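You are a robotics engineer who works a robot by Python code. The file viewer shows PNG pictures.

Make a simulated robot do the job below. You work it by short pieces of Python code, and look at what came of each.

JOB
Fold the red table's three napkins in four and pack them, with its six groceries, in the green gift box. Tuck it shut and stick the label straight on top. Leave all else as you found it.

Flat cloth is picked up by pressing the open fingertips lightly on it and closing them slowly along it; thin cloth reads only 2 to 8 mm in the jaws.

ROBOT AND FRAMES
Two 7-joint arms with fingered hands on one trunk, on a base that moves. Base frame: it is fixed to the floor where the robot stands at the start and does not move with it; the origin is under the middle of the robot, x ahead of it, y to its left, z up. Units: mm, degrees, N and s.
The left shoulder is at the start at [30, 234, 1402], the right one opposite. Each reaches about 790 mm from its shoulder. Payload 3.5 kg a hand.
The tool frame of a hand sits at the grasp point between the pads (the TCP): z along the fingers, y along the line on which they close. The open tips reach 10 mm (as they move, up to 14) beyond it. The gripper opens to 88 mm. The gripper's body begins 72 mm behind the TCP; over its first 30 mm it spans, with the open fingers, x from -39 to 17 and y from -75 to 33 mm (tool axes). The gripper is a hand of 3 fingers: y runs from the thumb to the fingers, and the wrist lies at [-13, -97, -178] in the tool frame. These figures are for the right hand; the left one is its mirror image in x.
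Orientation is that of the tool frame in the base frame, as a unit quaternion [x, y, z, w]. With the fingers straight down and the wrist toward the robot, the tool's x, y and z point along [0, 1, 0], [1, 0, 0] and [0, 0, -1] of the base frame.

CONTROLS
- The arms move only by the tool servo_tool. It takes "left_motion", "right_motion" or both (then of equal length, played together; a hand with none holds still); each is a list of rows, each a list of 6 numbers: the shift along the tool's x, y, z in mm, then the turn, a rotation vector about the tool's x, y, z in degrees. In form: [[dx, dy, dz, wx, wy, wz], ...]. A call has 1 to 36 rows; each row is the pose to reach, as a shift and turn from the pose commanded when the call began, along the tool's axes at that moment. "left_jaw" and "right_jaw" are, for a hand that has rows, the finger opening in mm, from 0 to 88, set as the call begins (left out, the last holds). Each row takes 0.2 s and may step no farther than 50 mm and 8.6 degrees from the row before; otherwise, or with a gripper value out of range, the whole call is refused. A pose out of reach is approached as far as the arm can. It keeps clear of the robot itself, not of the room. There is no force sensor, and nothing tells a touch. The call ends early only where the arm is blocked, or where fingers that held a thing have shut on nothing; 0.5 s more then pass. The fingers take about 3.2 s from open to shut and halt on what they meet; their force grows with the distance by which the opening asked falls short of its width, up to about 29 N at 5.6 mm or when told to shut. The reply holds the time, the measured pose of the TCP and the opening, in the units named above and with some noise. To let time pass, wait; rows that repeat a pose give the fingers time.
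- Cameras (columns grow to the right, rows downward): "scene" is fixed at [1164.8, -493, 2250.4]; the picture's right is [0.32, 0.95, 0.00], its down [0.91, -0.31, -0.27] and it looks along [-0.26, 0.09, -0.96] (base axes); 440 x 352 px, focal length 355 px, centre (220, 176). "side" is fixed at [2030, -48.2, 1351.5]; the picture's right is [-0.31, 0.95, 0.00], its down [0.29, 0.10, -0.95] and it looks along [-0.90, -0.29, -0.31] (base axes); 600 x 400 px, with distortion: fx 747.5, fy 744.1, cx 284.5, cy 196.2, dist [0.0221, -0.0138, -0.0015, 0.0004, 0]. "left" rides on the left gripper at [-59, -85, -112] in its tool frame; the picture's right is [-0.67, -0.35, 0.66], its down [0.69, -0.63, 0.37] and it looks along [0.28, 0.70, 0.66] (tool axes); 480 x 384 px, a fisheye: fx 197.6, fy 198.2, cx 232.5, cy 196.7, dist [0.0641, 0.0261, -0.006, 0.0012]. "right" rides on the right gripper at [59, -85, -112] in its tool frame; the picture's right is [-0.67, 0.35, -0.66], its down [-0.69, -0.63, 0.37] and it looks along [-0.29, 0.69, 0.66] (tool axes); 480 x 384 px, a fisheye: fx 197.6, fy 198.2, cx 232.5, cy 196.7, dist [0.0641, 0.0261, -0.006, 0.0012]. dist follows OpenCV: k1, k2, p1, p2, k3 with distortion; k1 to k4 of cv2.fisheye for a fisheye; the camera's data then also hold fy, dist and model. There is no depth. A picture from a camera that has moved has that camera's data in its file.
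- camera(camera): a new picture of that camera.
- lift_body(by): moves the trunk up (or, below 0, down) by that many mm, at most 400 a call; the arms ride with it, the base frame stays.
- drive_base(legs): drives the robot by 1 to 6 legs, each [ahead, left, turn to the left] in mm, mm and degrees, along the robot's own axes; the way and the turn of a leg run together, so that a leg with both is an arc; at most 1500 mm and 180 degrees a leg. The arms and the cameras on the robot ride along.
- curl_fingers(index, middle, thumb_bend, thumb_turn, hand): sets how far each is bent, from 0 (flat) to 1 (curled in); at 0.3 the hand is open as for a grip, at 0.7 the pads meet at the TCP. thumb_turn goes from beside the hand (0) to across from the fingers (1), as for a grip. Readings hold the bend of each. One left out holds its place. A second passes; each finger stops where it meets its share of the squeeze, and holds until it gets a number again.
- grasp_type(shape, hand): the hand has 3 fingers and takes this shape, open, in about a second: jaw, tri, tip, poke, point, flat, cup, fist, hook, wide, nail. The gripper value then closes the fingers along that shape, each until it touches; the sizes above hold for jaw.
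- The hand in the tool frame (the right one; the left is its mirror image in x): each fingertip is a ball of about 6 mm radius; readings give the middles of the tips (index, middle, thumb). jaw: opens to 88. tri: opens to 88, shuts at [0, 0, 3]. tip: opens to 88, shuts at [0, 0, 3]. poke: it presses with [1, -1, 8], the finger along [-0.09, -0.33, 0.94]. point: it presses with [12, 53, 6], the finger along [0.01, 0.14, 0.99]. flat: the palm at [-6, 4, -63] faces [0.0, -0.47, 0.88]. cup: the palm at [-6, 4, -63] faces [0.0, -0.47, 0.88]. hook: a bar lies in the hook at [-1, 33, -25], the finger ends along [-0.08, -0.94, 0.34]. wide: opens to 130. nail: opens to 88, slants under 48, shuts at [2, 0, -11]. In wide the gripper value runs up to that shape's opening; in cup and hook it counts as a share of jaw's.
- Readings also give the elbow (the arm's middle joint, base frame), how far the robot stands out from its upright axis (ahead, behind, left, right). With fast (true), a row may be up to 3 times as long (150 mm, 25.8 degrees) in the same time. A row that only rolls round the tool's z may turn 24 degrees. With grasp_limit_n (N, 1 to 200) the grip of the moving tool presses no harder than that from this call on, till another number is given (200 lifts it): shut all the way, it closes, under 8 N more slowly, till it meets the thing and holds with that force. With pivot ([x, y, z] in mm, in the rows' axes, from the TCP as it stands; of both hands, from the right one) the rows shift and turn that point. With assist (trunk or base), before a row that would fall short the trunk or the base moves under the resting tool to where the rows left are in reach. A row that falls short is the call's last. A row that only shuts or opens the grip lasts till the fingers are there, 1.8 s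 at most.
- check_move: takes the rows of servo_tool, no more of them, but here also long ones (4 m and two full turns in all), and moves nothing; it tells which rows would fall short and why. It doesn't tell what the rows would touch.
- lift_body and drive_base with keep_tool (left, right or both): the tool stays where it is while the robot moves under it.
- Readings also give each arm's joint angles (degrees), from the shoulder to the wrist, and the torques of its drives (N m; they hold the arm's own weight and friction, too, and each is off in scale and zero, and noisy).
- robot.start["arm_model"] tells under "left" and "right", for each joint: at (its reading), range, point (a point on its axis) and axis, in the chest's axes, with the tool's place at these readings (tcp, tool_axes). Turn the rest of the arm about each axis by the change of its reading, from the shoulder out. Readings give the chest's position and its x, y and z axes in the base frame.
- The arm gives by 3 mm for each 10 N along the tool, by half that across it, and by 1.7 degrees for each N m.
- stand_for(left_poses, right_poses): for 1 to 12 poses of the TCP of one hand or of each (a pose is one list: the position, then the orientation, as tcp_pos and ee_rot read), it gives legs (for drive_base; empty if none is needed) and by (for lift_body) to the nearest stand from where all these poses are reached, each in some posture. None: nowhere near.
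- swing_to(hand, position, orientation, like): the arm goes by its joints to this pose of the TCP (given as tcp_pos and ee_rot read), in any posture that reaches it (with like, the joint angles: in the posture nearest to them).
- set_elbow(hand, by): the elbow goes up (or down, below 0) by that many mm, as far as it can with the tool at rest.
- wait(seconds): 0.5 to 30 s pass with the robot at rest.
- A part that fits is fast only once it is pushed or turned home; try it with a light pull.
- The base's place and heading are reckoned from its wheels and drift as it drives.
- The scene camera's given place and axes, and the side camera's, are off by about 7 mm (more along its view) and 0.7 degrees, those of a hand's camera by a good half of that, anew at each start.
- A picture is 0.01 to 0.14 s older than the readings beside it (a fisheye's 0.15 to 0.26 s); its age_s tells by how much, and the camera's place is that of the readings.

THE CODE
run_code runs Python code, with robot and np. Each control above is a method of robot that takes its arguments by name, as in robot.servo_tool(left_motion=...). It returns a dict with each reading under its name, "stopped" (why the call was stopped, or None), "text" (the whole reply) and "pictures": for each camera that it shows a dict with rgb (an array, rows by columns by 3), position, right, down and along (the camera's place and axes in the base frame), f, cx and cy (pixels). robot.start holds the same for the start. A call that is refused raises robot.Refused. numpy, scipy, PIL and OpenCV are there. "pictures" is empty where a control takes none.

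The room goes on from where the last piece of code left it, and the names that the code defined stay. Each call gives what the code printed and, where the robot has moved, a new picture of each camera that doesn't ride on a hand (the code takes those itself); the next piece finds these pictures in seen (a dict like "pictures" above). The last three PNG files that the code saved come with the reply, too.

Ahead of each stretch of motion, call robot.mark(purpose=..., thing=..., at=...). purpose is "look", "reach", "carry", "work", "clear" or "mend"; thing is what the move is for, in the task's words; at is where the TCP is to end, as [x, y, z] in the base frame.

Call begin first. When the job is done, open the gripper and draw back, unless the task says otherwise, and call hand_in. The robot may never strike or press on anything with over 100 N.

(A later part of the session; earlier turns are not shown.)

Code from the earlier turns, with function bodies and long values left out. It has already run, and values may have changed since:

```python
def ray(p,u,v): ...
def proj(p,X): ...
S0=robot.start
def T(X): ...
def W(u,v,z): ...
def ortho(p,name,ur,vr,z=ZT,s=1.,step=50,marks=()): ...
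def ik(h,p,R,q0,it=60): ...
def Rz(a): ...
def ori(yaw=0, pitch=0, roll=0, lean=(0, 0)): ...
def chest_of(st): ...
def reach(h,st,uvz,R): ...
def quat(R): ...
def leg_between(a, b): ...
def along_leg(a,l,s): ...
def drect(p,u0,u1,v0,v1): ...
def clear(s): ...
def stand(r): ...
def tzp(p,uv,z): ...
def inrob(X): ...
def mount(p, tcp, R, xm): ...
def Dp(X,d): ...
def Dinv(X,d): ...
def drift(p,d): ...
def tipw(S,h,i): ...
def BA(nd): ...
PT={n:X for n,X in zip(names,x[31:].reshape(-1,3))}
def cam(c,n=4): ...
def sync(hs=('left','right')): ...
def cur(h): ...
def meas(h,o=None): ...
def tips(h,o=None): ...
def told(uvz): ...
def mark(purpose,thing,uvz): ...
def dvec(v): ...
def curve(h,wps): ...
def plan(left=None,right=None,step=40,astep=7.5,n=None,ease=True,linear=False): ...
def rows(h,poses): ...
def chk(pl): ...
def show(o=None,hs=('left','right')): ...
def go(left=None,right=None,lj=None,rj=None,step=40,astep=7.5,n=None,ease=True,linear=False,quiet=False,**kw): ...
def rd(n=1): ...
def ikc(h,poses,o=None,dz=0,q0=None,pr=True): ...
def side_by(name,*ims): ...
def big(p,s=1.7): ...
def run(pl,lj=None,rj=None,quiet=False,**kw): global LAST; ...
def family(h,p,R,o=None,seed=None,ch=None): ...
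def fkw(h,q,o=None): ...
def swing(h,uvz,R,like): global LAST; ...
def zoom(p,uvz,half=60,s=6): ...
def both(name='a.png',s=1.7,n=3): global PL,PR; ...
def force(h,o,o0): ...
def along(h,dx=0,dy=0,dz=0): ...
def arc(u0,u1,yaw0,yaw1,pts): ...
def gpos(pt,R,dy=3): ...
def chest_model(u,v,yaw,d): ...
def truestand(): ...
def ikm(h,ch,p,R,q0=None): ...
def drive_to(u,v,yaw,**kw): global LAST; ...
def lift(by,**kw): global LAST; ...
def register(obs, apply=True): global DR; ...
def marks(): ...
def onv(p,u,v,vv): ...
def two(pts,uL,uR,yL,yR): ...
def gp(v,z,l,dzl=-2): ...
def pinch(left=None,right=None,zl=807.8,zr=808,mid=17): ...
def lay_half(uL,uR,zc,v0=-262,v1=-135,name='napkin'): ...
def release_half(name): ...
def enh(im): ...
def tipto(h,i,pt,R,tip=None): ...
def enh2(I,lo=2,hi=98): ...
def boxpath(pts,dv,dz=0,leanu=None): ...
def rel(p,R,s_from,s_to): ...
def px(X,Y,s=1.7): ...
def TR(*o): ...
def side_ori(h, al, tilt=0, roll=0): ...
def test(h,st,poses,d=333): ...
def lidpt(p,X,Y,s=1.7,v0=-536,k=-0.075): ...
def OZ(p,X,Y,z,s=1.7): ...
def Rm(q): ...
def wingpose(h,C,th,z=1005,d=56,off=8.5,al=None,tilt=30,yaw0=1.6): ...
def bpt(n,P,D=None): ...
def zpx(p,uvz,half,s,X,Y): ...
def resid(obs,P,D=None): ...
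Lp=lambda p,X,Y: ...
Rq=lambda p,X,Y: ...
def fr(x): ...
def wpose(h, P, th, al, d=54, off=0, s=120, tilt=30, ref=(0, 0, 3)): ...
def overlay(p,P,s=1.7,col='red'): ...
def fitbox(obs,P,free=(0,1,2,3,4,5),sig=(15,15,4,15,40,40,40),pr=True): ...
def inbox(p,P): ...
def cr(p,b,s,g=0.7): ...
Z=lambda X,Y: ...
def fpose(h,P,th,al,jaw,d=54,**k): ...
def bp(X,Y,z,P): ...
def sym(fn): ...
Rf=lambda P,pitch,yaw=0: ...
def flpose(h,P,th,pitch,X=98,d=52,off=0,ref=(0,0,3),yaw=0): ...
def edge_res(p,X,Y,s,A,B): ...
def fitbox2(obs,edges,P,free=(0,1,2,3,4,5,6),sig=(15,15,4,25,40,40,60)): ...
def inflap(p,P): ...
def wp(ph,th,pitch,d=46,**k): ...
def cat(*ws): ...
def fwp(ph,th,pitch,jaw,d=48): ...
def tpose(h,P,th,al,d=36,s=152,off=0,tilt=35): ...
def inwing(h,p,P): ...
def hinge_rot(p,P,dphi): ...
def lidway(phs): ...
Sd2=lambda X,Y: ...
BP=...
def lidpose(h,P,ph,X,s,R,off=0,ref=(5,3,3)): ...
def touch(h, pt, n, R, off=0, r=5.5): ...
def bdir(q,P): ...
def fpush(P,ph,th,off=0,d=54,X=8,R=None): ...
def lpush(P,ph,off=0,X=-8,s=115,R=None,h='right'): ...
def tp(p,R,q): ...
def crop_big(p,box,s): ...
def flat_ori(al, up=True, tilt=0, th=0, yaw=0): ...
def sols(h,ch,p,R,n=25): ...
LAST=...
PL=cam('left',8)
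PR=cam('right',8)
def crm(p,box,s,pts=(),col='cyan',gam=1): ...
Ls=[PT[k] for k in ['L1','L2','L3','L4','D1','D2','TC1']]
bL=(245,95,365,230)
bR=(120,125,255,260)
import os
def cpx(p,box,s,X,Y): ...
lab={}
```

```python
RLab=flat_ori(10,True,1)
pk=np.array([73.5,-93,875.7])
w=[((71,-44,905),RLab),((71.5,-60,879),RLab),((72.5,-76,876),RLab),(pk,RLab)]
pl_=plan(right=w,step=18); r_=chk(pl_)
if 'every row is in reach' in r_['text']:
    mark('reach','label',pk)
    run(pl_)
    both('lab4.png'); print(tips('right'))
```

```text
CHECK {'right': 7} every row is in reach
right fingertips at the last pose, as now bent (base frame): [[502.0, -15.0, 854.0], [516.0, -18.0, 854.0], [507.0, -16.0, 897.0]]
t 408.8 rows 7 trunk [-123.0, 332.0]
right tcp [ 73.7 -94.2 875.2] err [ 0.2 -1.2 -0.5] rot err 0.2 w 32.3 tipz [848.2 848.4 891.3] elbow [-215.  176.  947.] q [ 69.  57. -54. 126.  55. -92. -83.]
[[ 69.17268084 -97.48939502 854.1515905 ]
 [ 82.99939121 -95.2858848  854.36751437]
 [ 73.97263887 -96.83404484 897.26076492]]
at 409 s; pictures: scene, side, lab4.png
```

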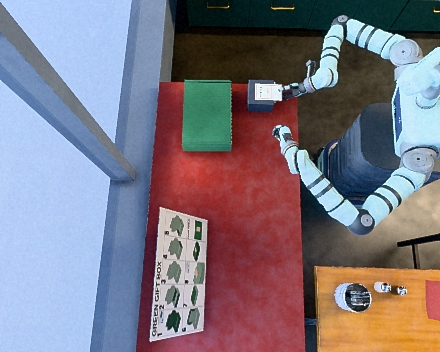

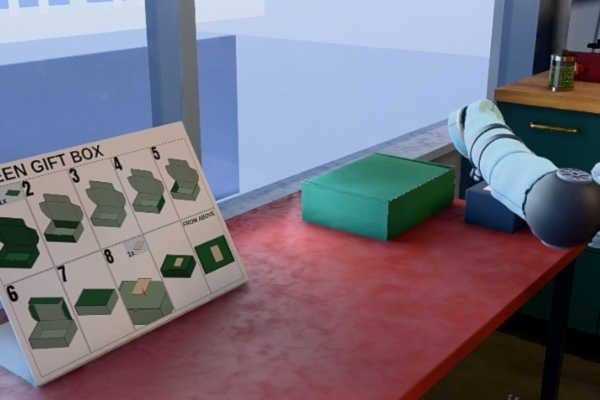

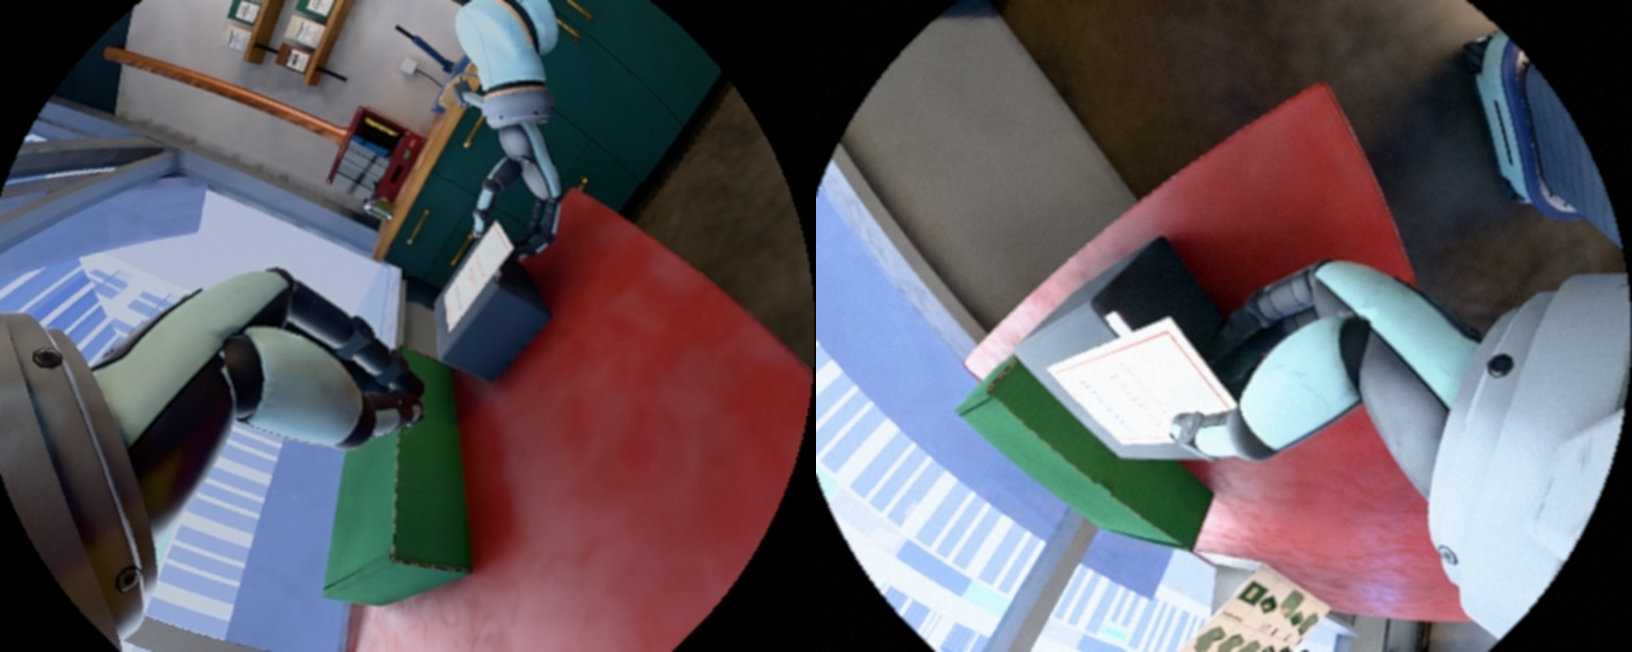

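```python
mark('reach','label',pk)
go(right=[(pk,RLab)],n=1,rj=0,grasp_limit_n=12)
PL=cam('left',8); PR=cam('right',8)
Lb=[W(*lab[k]) for k in ['L1','L2','L3','L4']]
bL=(245,85,365,220); bR=(125,145,275,280)
side_by('lab5.png',crm(PL,bL,7,Lb),crm(PR,bR,7,Lb)); print(tips('right'), LAST['right_fingertips'])
```

```text
t 411.0 rows 1 trunk [-123.0, 332.0]
right tcp [ 73.8 -94.2 875. ] err [ 0.3 -1.2 -0.7] rot err 0.2 w 0.0 tipz [867.6 867.8 875.6] elbow [-215.  176.  947.] q [ 69.  57. -54. 126.  55. -92. -83.]
[[ 68.23096518 -98.66096484 873.64050616]
 [ 83.07285572 -95.8748299  873.76595426]
 [ 74.03801841 -95.93783323 881.5747791 ]] [[6.3, 1.3, 3.5], [-8.8, 1.2, 3.3], [0.1, -6.6, 1.7]]
at 411 s; pictures: scene, side, lab5.png
```

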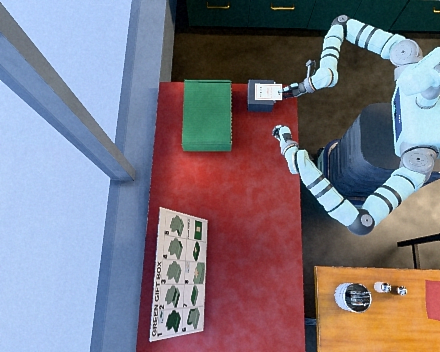

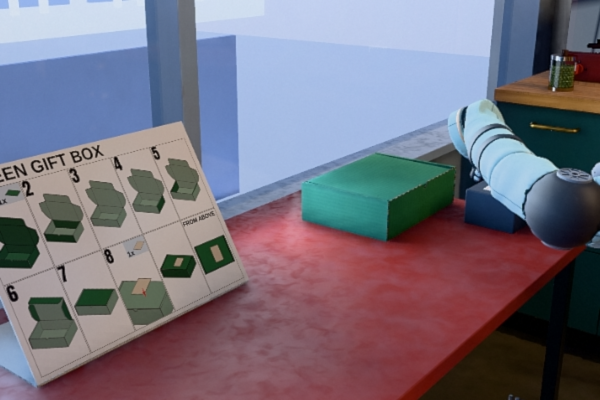

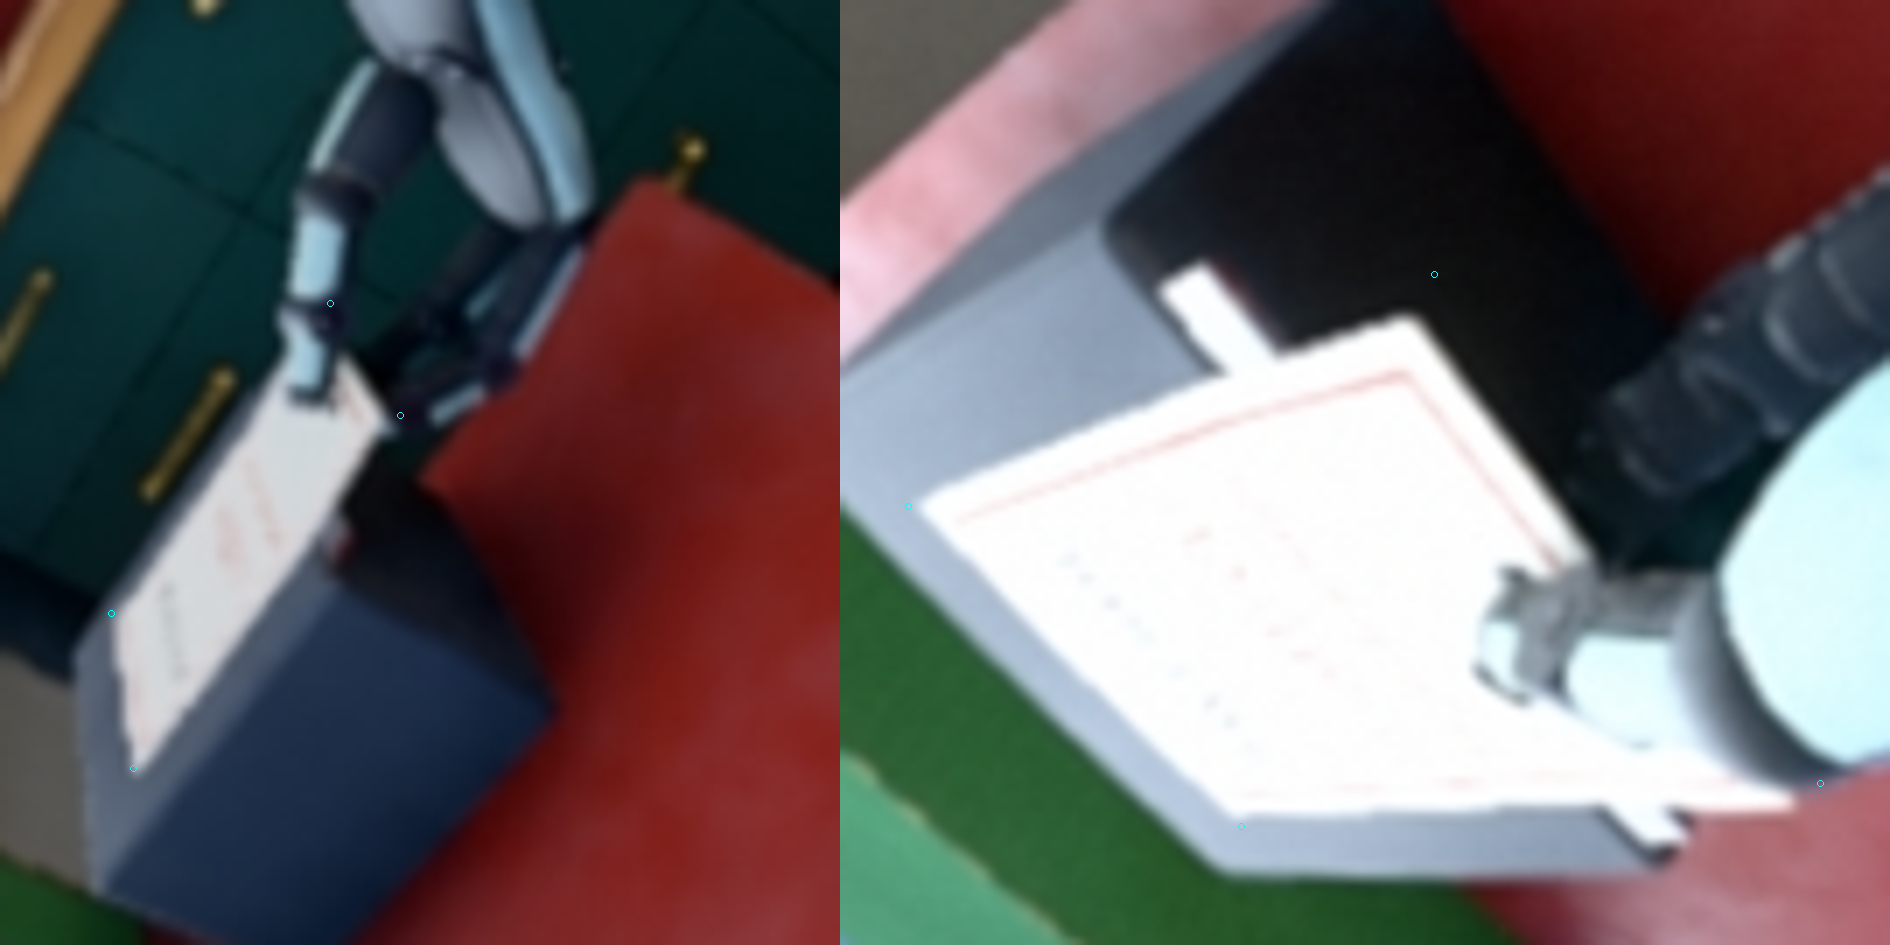

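```python
o0=rd(3)
mark('work','label',pk+[0,-6,28])
w=[(pk+[0,-1.5,8],flat_ori(10,True,1,9)),(pk+[0,-3.5,18],flat_ori(10,True,1,15)),(pk+[0,-6,28],flat_ori(10,True,1,20))]
go(right=w,n=6)
print(force('right',rd(3),o0))
PL=cam('left',6); PR=cam('right',6)
bL=(225,75,365,220); bR=(115,130,285,290)
side_by('lab6.png',crm(PL,bL,6,Lb),crm(PR,bR,6,Lb))
```

```text
t 412.7 rows 6 trunk [-123.0, 332.0]
right tcp [ 73.3 -99.9 903.4] err [-0.2 -0.9 -0.3] rot err 0.3 w 0.0 tipz [895.  895.7 902.7] elbow [-204.  151. 1006.] q [  83.   58.  -52.  116.   91. -100.  -87.]
[-0.3 -0.  -0.7]
at 413 s; pictures: scene, side, lab6.png
```

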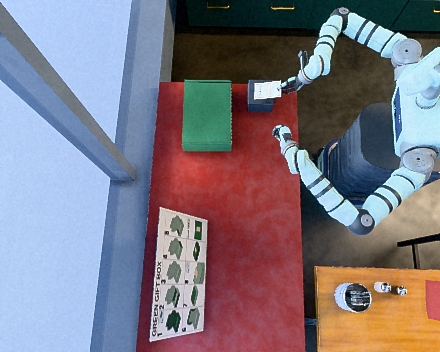

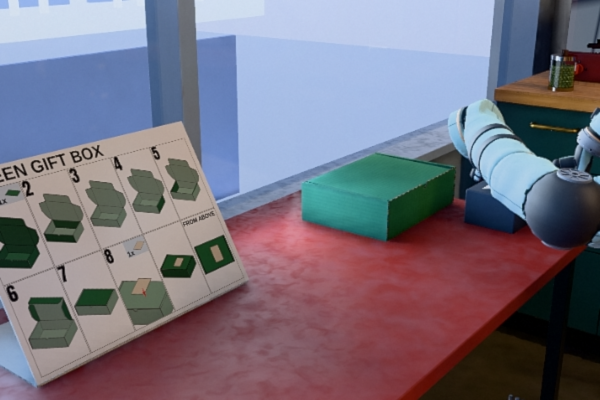

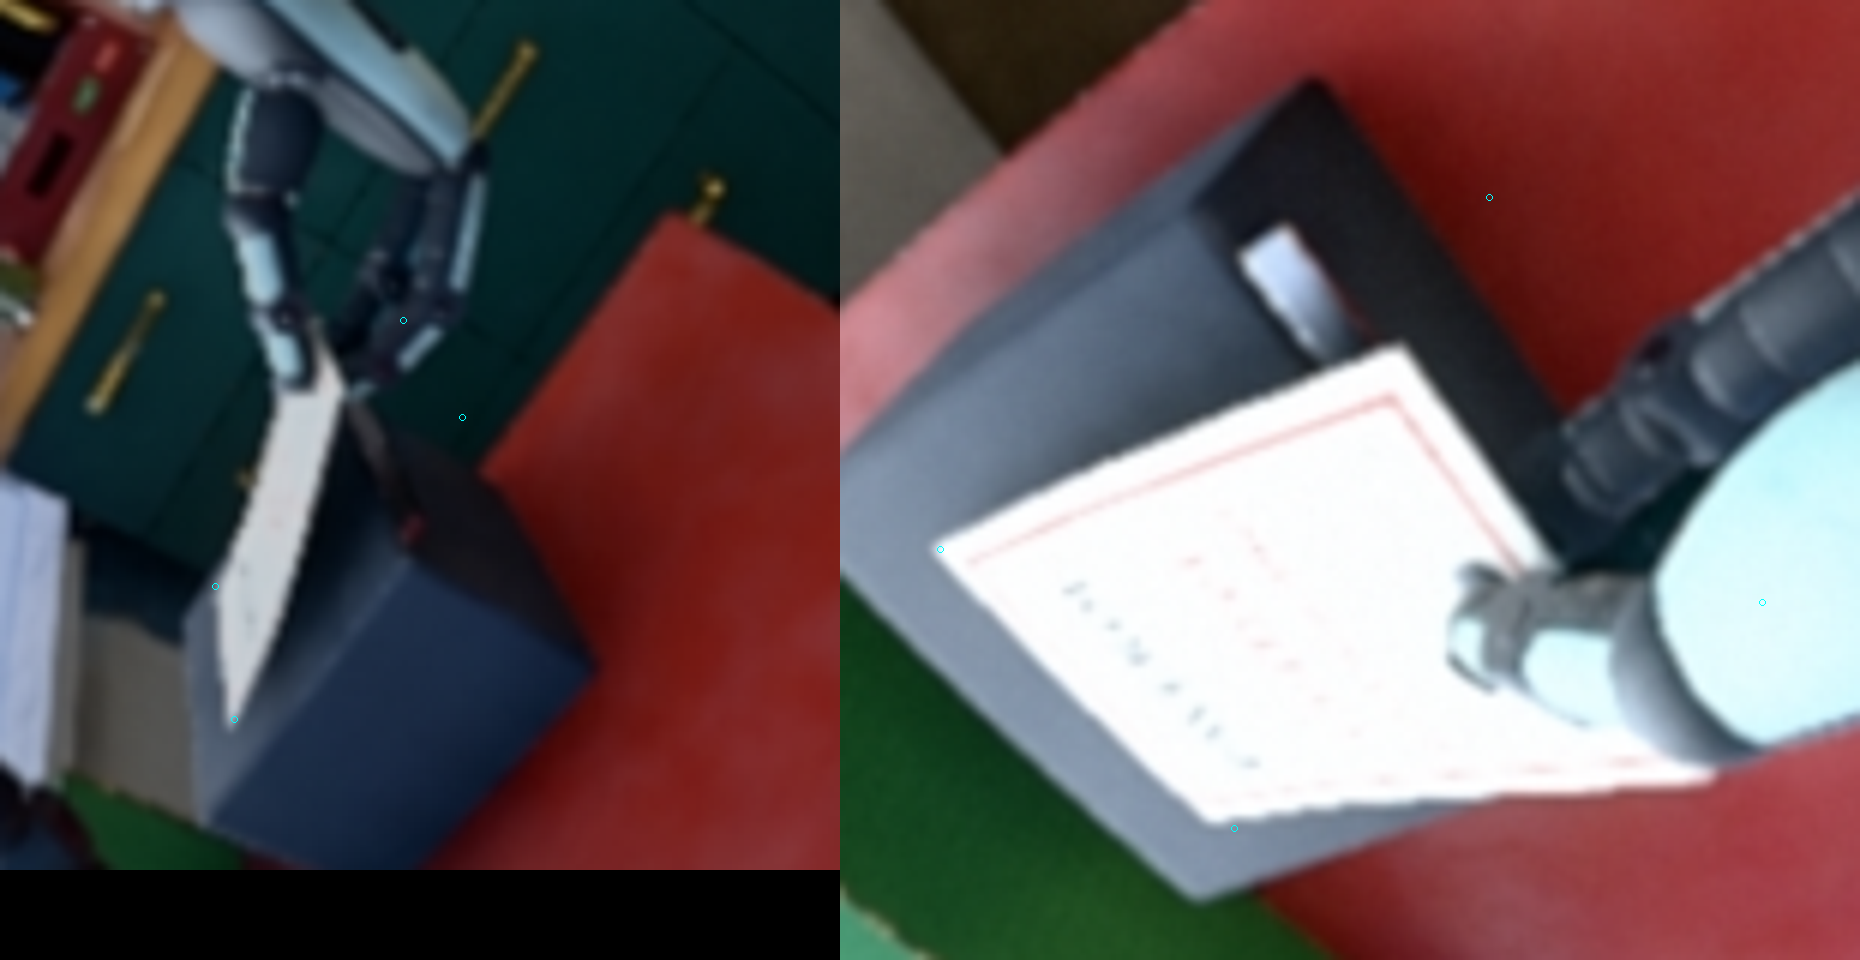

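```python
mark('carry','label',(85,-105,980))
w=[(pk+[0,-9,48],flat_ori(10,True,1,20)),(pk+[3,-11,78],flat_ori(10,True,1,16)),((85,-105,980),flat_ori(10,True,1,12))]
go(right=w,n=6)
PL=cam('left',6); PR=cam('right',6)
bL=(190,40,350,220); bR=(115,130,285,290)
side_by('lab7.png',crm(PL,bL,5,Lb),crm(PR,bR,6,Lb))
```

```text
t 414.4 rows 6 trunk [-123.0, 332.0]
right tcp [  85.2 -106.3  979.5] err [ 0.2 -1.3 -0.5] rot err 0.2 w 0.0 tipz [971.6 971.9 979.4] elbow [-194.  142. 1041.] q [  91.   59.  -51.  117.   93. -103.  -84.]
at 414 s; pictures: scene, side, lab7.png
```

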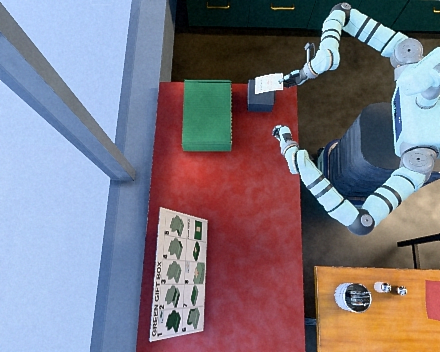

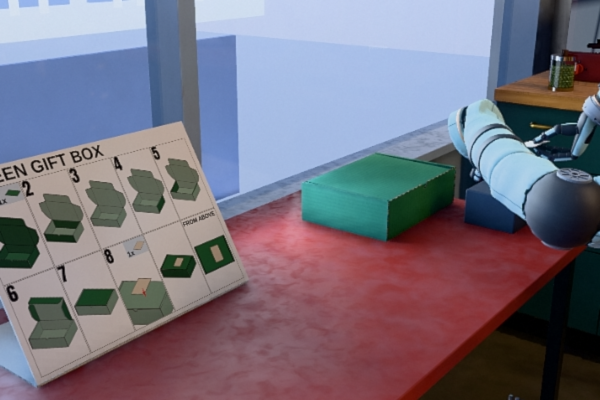

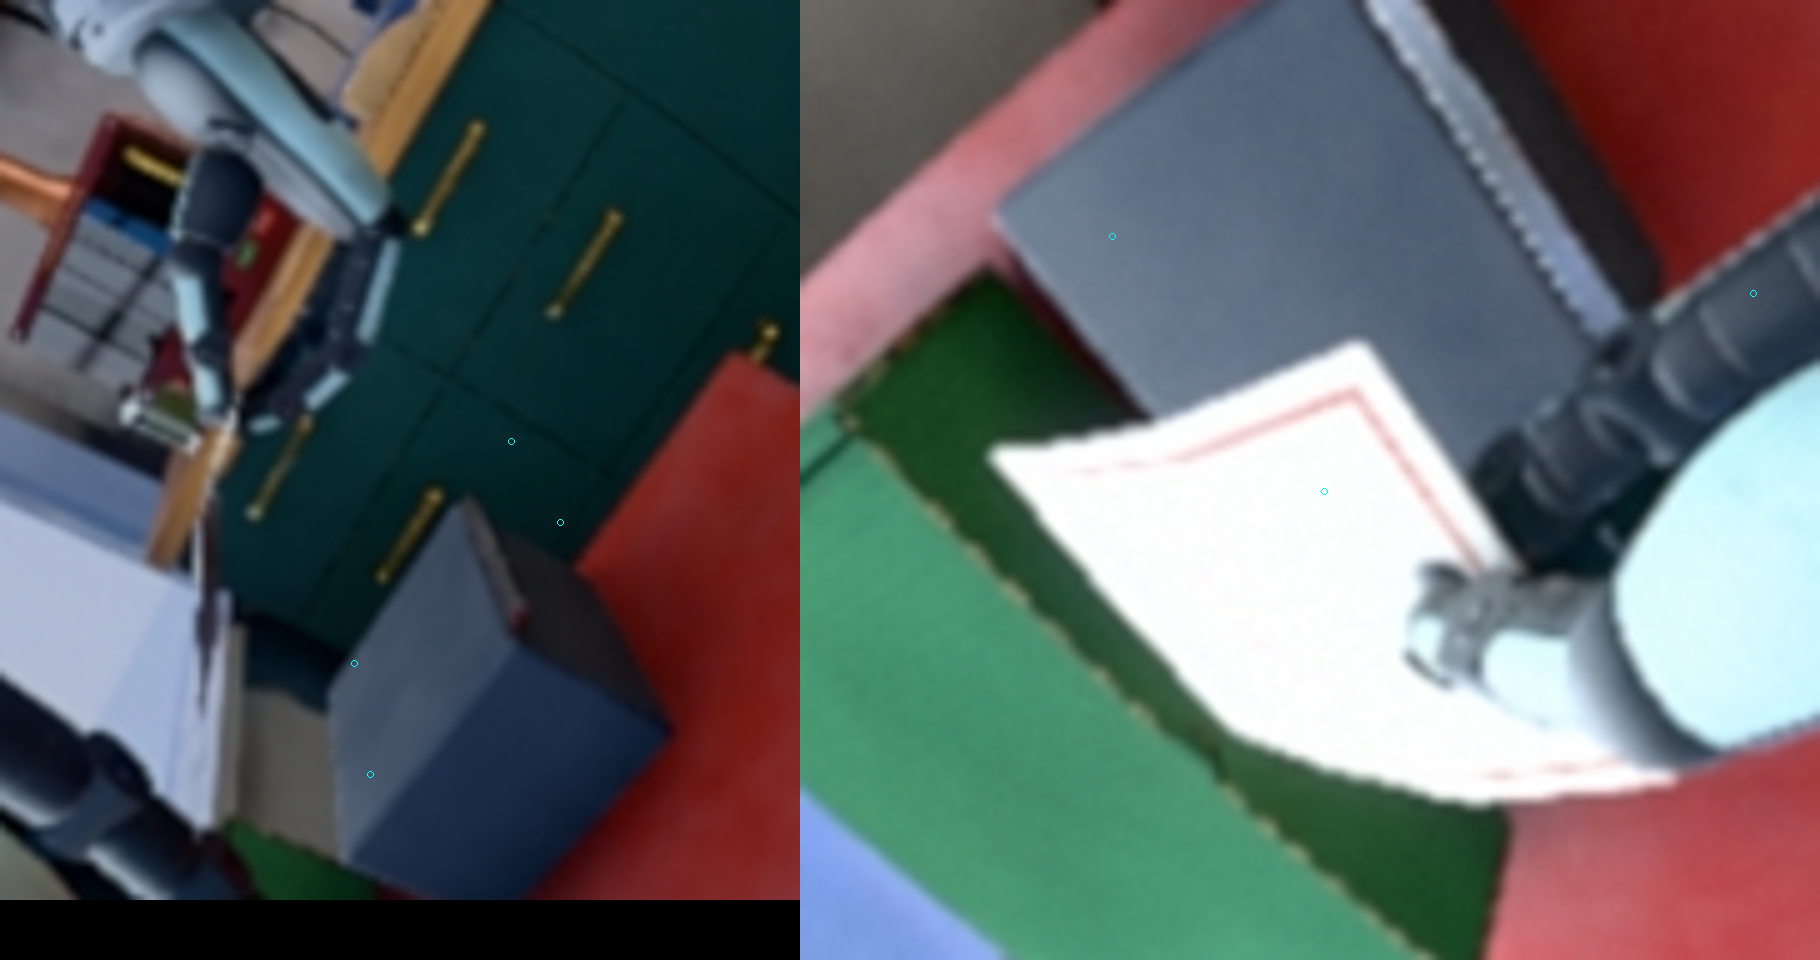

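```python
print(TR(cpx(PL,bL,5,193,556),cpx(PR,bR,6,188,452)), TR(cpx(PL,bL,5,203,715),cpx(PR,bR,6,432,738)))
Sc=cam('scene',8)
ortho(Sc,'lab8.png',(0,360),(-540,-40),z=950,s=3,step=50)
print(force('right',rd(3),o0))
```

```text
(array([  40.8, -182.3,  962.3]), [1.7, 1.7]) (array([ 120.4, -202.7,  946.5]), [2.0, 2.0])
[-0.9  2.4  0. ]
at 414 s; pictures: lab8.png
```

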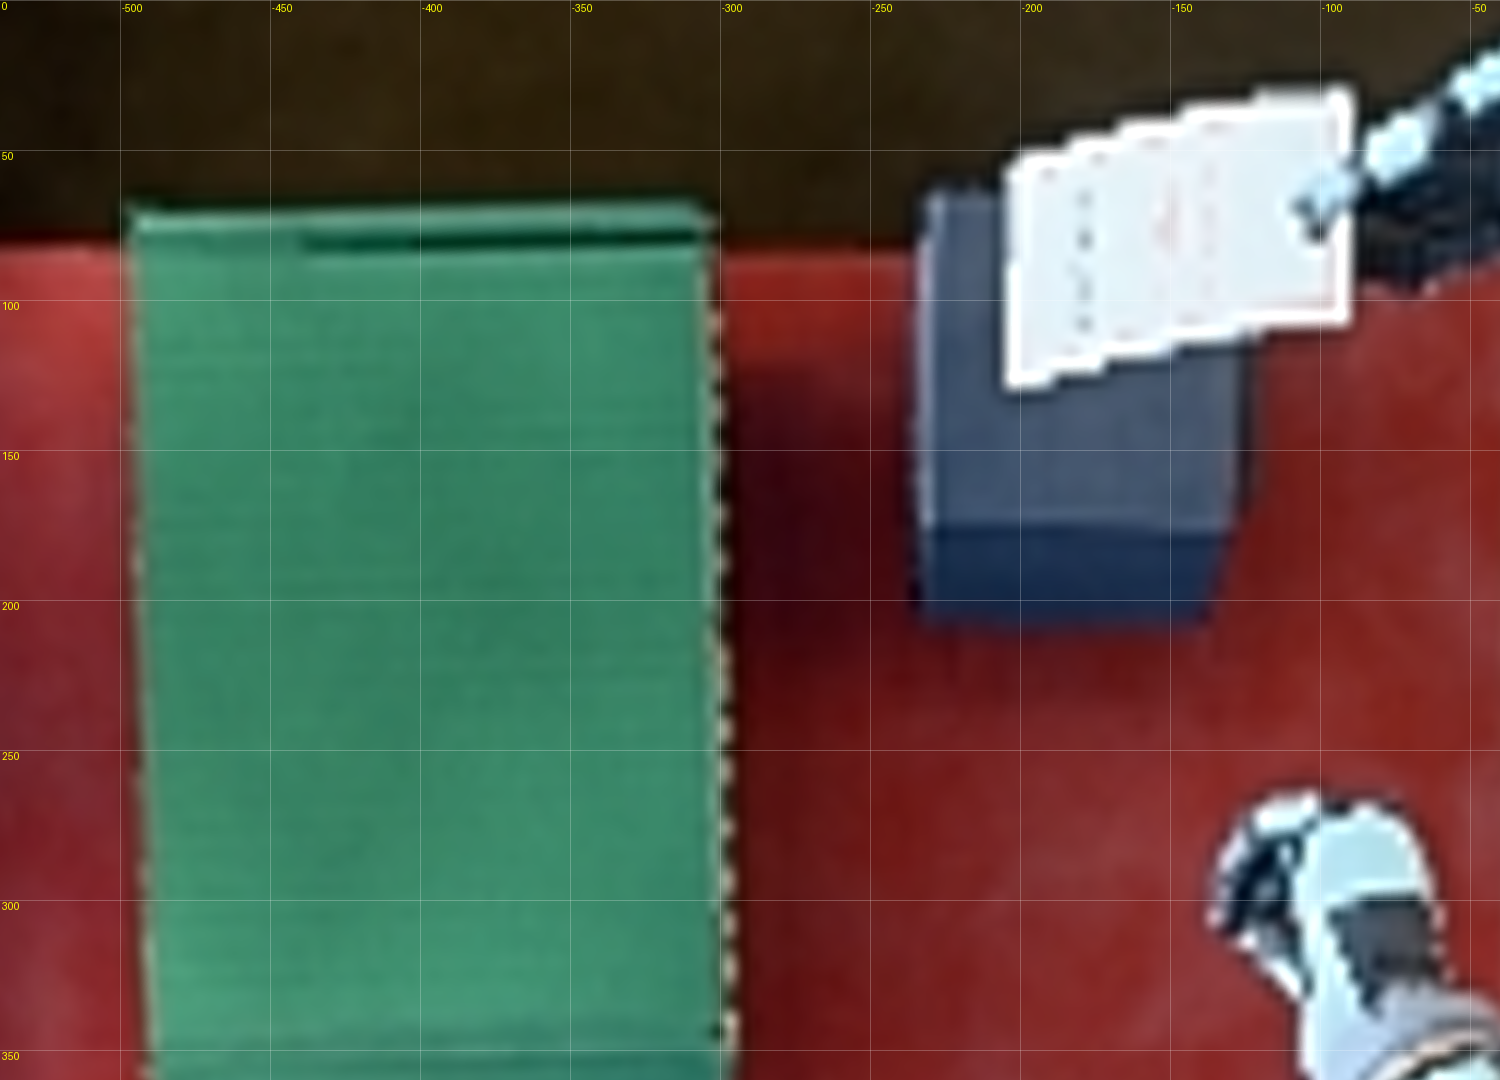

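```python
mark('carry','label',(174,-358,965))
LAST=r=robot.drive_base(legs=[[255,0,0]]); print(r['stopped'],{k:v for k,v in r.items() if k not in S0},np.round(truestand(),1)); sync(); show()
pl_=plan(right=[((174,-360,962),flat_ori(10,True,1,12,1.5))],step=25); r_=chk(pl_)
if 'every row is in reach' in r_['text'] and not r['stopped']:
    run(pl_)
both('lab9.png',n=6)
```

```text
None {} [213.2 248.9  -2.2]
left tcp [ 300.2 -368.7  966.3] err [0. 0. 0.] rot err 0.0 w 0.0 tipz [958.4 960.9 957.8] elbow [ 648. -100. 1061.] q [ 90.  71. -60.  98. 133. -44. -37.]
right tcp [  75.5 -351.8  979.8] err [0. 0. 0.] rot err 0.0 w 0.0 tipz [972.  974.  980.1] elbow [-205. -105. 1041.] q [  91.   59.  -51.  117.   93. -103.  -83.]
CHECK {'right': 6} every row is in reach
right fingertips at the last pose, as now bent (base frame): [[500.0, -299.0, 960.0], [517.0, -302.0, 962.0], [505.0, -301.0, 968.0]]
t 418.5 rows 6 trunk [-123.0, 332.0]
right tcp [ 175.1 -360.2  962.2] err [ 1.1 -0.2  0.2] rot err 0.3 w 0.0 tipz [953.  955.8 962.6] elbow [-121. -147. 1037.] q [  97.   42.  -58.  108.   88. -106.  -76.]
at 419 s; pictures: scene, side, lab9.png
```

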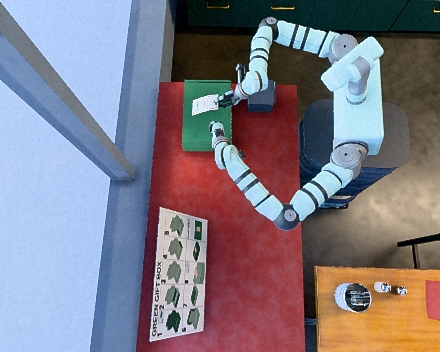

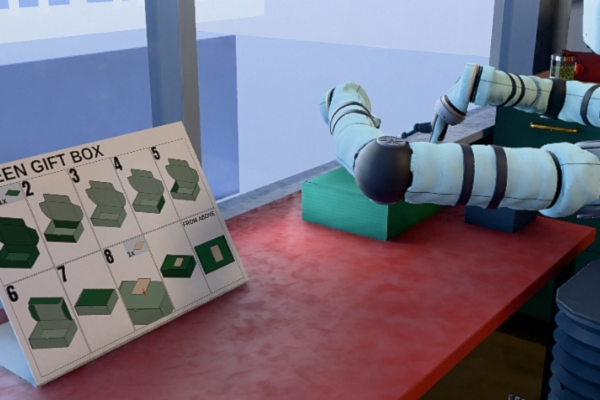

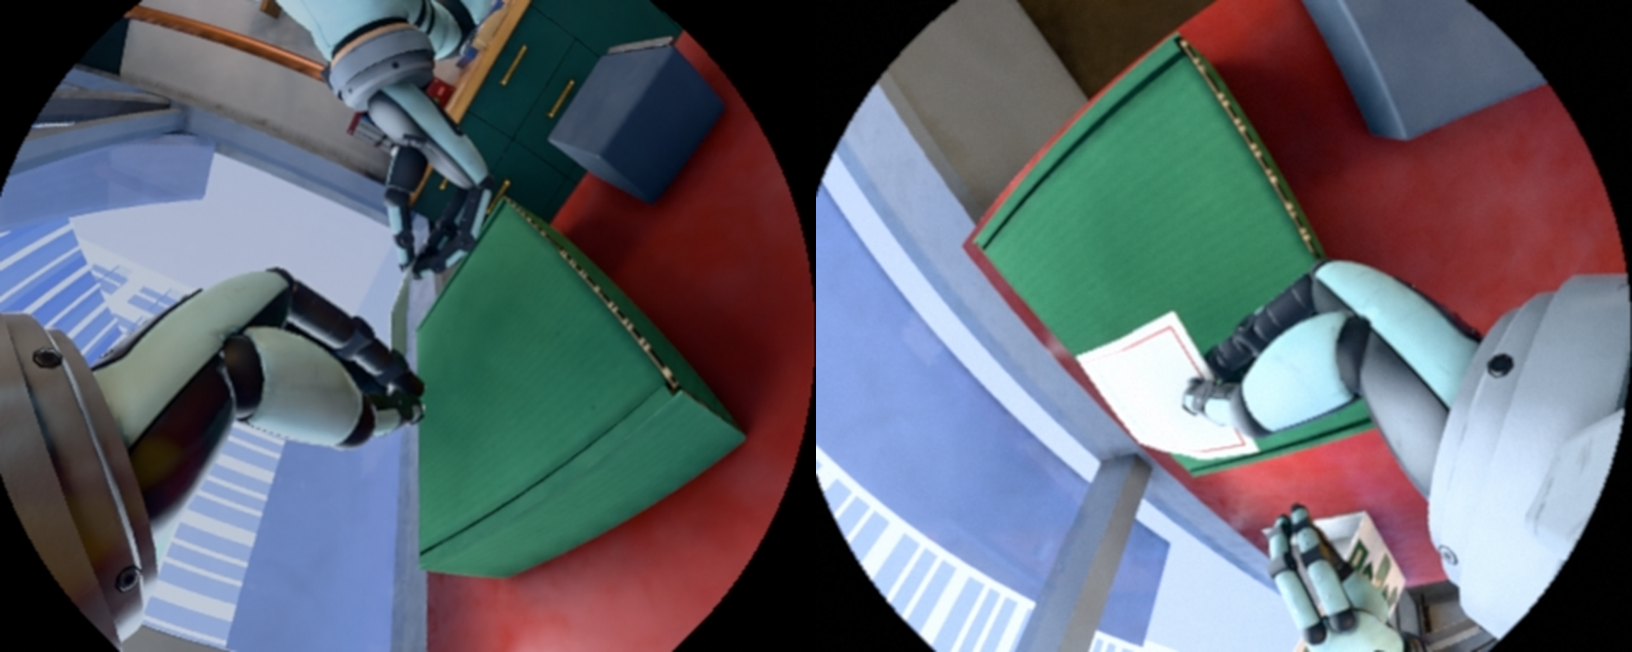

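```python
PL=cam('left',8); PR=cam('right',8)
cs=[W(*bpt(n,BP)) for n in ['Lft','Rft','Lbt','Rbt','Lfb']]
bL=(215,100,455,350); bR=(75,10,345,295)
side_by('lab10.png',crm(PL,bL,4,cs,gam=0.75),crm(PR,bR,4,cs))
Sc=cam('scene',10)
ortho(Sc,'lab11.png',(0,360),(-540,-240),z=885,s=3,step=50,marks=[bpt(n,BP) for n in ['Lft','Rft','Lbt','Rbt']])
```

```text
at 419 s; pictures: lab11.png
```

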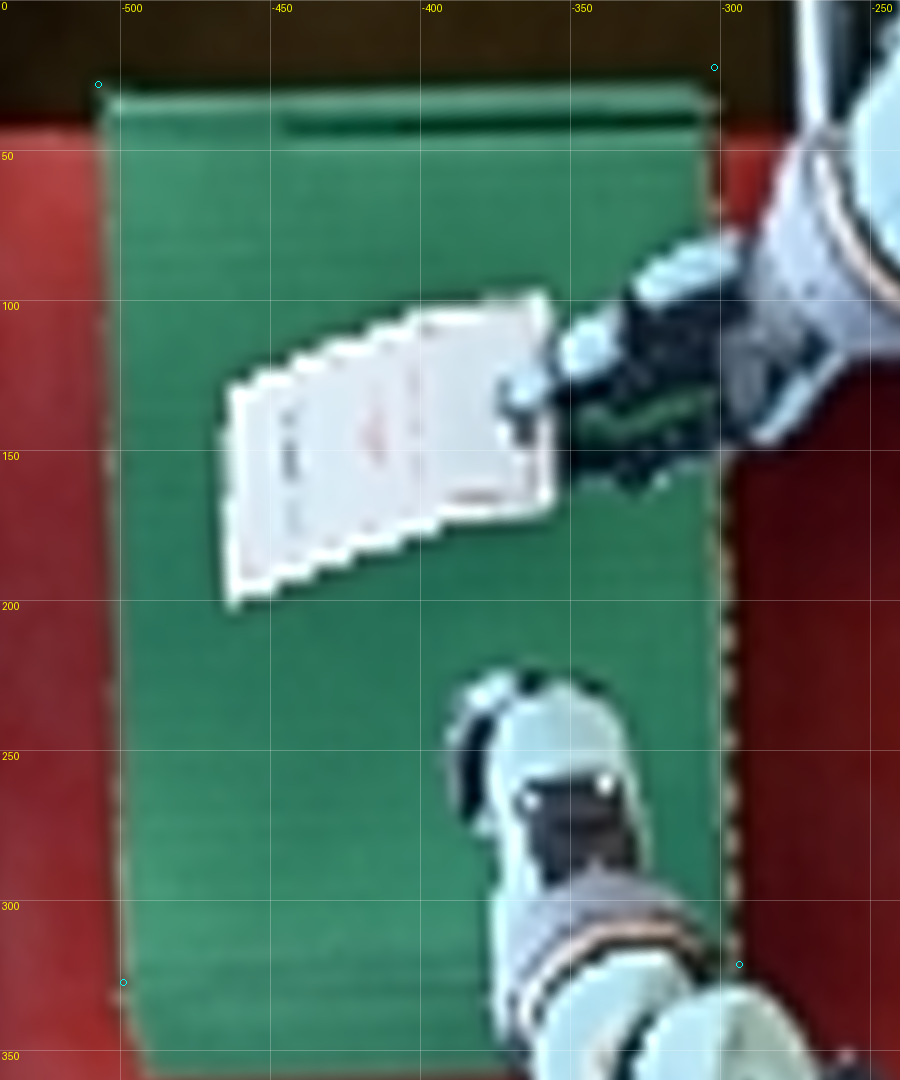

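View /workdir/runs/start0/lab10.png

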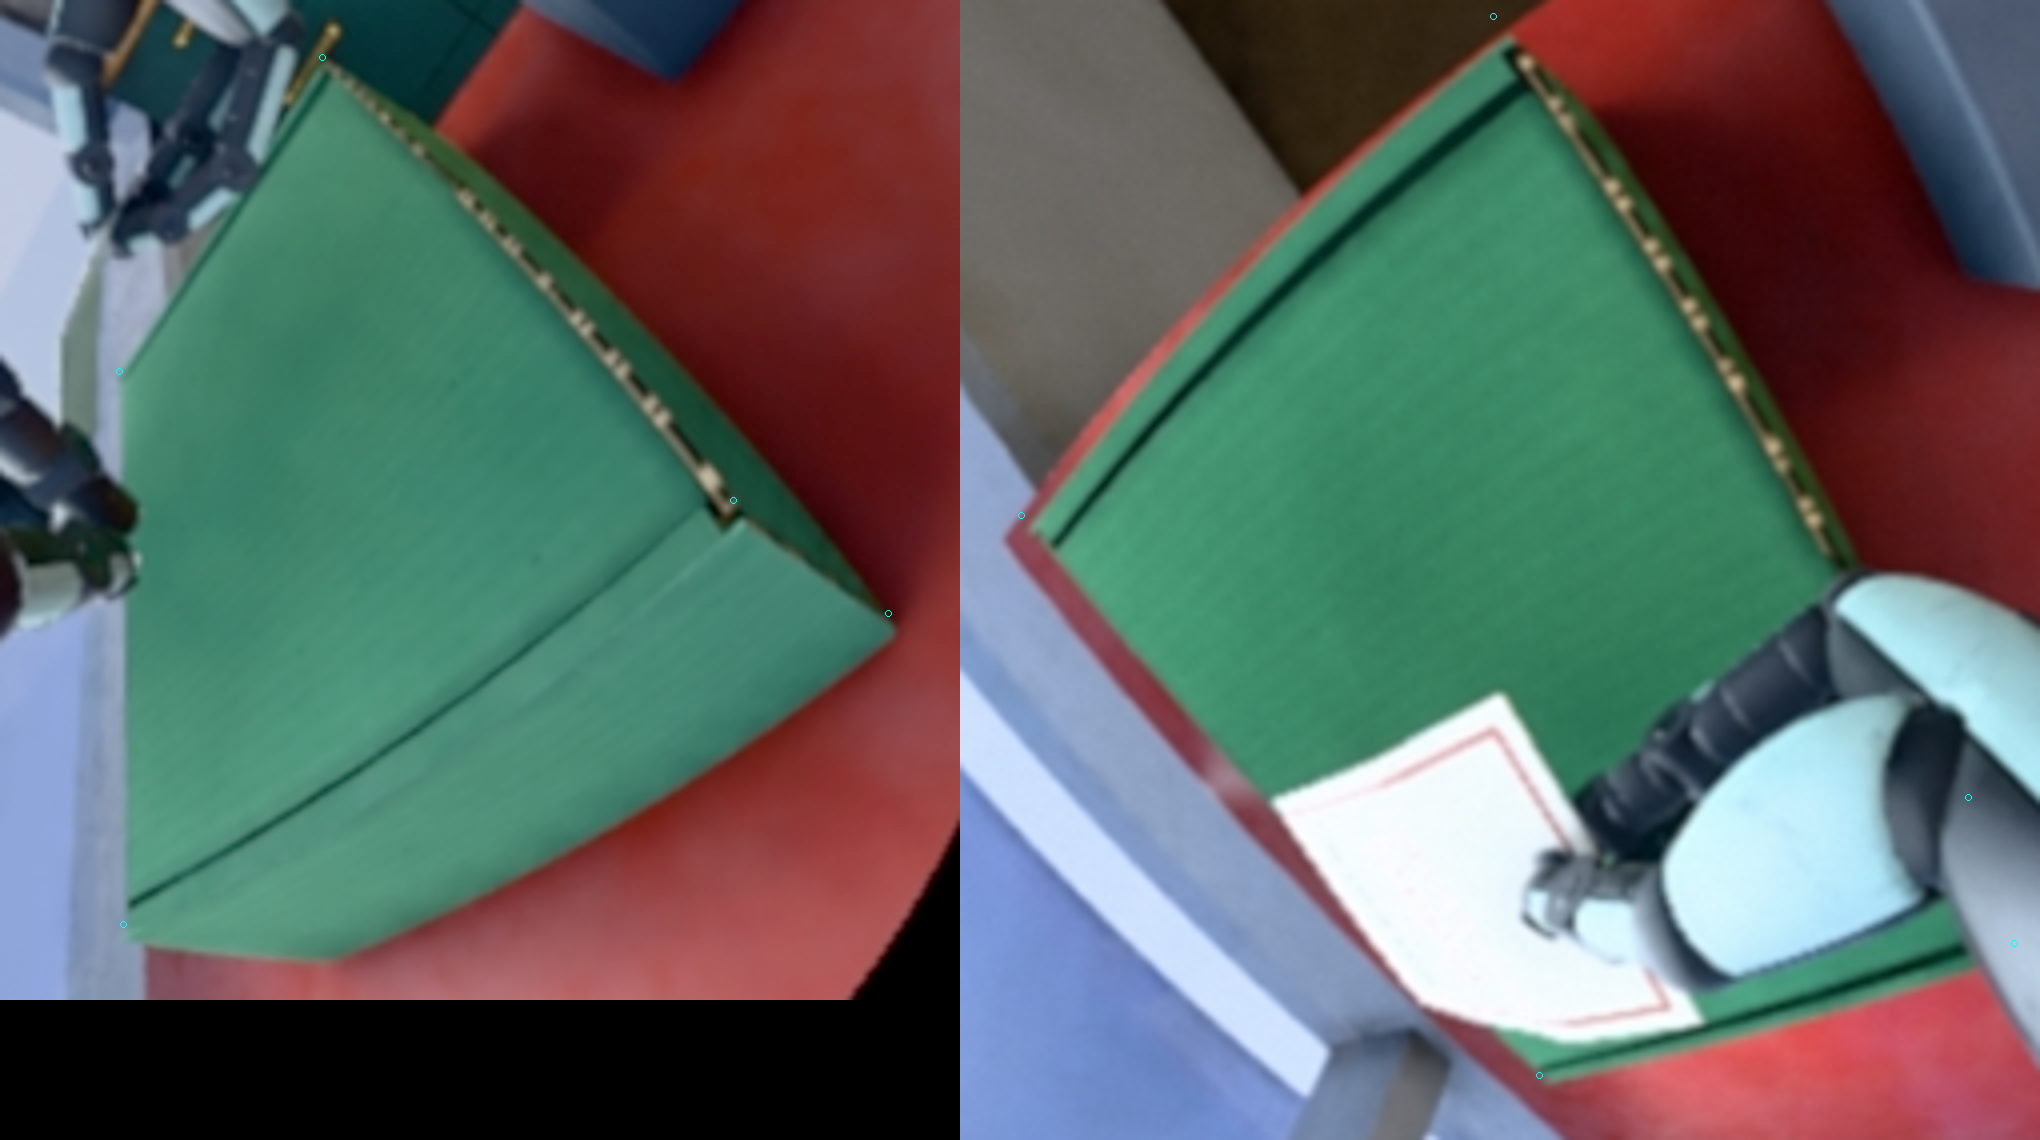

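```python
def oz(p,box,s,X,Y,z):
    o,d=ray(p,box[0]+X/s-.5,box[1]+Y/s-.5); return T(o+d*(z-o[2])/d[2])
C={'Lft':oz(PL,bL,4,746,519,885),'Lbt':oz(PL,bL,4,130,941,885),'Rft':oz(PR,bR,4,552,37,885),'Rbt':oz(PR,bR,4,68,525,885),'Lbt2':oz(PR,bR,4,586,1082,885),'Rft2':oz(PL,bL,4,324,67,885),'Rbt2':oz(PL,bL,4,123,378,885)}
for k,v in C.items(): print(k,np.round(v,1))
ctr=(C['Lft']+C['Lbt']+C['Rft']+C['Rbt'])/4
an=lambda a,b: np.degrees(np.arctan2(b[1]-a[1],b[0]-a[0]))
print('centre',np.round(ctr,1),'yaw front %.2f back %.2f back(R only) %.2f  sides %.2f %.2f'%(an(C['Rft'],C['Lft']),an(C['Rbt'],C['Lbt']),an(C['Rbt'],C['Lbt2']),an(C['Lbt'],C['Lft'])-90,an(C['Rbt'],C['Rft'])-90))
for nm,a,b,zs in [('near',(542,692),(743,1023),(962,966,970)),('far',(312,801),(462,1003),(915,920,925,930))]:
    for z in zs:
        A,B=oz(PR,bR,4,*a,z),oz(PR,bR,4,*b,z); print(nm,z,np.round(A,1),np.round(B,1),'len %.1f yaw %.1f'%(np.linalg.norm(A-B),an(A,B)),'mid',np.round((A+B)/2,1))
# scene camera: far edge of label
for z in (915,920,925,930):
    o=Sc['position']; 
    pts=[W(128,-464.5,885),W(203,-465,885)]
    print(z,[np.round(T(np.array(o)+(q-o)*(z-o[2])/(q[2]-o[2])),1) for q in pts])
for z in (962,966,970):
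    pts=[W(96,-357.5,885),W(170,-355,885)]
    print(z,[np.round(T(np.array(o)+(q-o)*(z-o[2])/(q[2]-o[2])),1) for q in pts])
```

```text
Lft [ 325.7 -293.5  885. ]
Lbt [ 333.5 -494.5  885. ]
Rft [  28.8 -301.1  885. ]
Rbt [  32.  -507.5  885. ]
Lbt2 [ 332.7 -499.2  885. ]
Rft2 [  31.7 -304.9  885. ]
Rbt2 [  39.9 -502.4  885. ]
centre [ 180.  -399.2  885. ] yaw front 1.48 back 2.47 back(R only) 1.59  sides 2.21 0.89
near 962 [ 135.9 -351.   962. ] [ 227.3 -360.4  962. ] len 91.9 yaw -5.9 mid [ 181.6 -355.7  962. ]
near 966 [ 134.5 -348.6  966. ] [ 222.6 -357.6  966. ] len 88.6 yaw -5.9 mid [ 178.6 -353.1  966. ]
near 970 [ 133.2 -346.2  970. ] [ 218.  -354.9  970. ] len 85.3 yaw -5.9 mid [ 175.6 -350.6  970. ]
far 915 [ 148.9 -466.   915. ] [ 240.2 -481.5  915. ] len 92.6 yaw -9.6 mid [ 194.5 -473.8  915. ]
far 920 [ 147.3 -460.3  920. ] [ 235.7 -475.3  920. ] len 89.7 yaw -9.6 mid [ 191.5 -467.8  920. ]
far 925 [ 145.7 -454.6  925. ] [ 231.2 -469.   925. ] len 86.8 yaw -9.6 mid [ 188.4 -461.8  925. ]
far 930 [ 144.1 -448.9  930. ] [ 226.7 -462.8  930. ] len 83.8 yaw -9.6 mid [ 185.4 -455.8  930. ]
915 [array([ 144. , -461.2,  915. ]), array([ 217.4, -461.7,  915. ])]
920 [array([ 146.7, -460.7,  920. ]), array([ 219.8, -461.2,  920. ])]
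925 [array([ 149.4, -460.1,  925. ]), array([ 222.2, -460.6,  925. ])]
930 [array([ 152. , -459.6,  930. ]), array([ 224.6, -460.1,  930. ])]
962 [array([ 138.9, -355.1,  962. ]), array([ 208.8, -352.8,  962. ])]
966 [array([ 141.2, -355. ,  966. ]), array([ 210.8, -352.6,  966. ])]
970 [array([ 143.4, -354.9,  970. ]), array([ 212.8, -352.5,  970. ])]
at 419 s; pictures: none, as the robot has not moved
```

```python
print(rd(5)['right_fingertips'], LAST['right_fingertips'])
Sc=cam('scene',12)
bS=(180,75,245,155)
A=crm(Sc,bS,12,[W(*C[k]) for k in ['Lft','Rft','Lbt','Rbt']])
side_by('lab12.png',A,crm(PR,(140,165,275,285),8))
```

```text
[[4.1, 2.5, 2.8], [-9.9, 0.2, 2.5], [1.1, -7.2, 2.5]] [[4.1, 2.5, 2.8], [-9.9, 0.2, 2.5], [1.1, -7.2, 2.5]]
at 419 s; pictures: lab12.png
```

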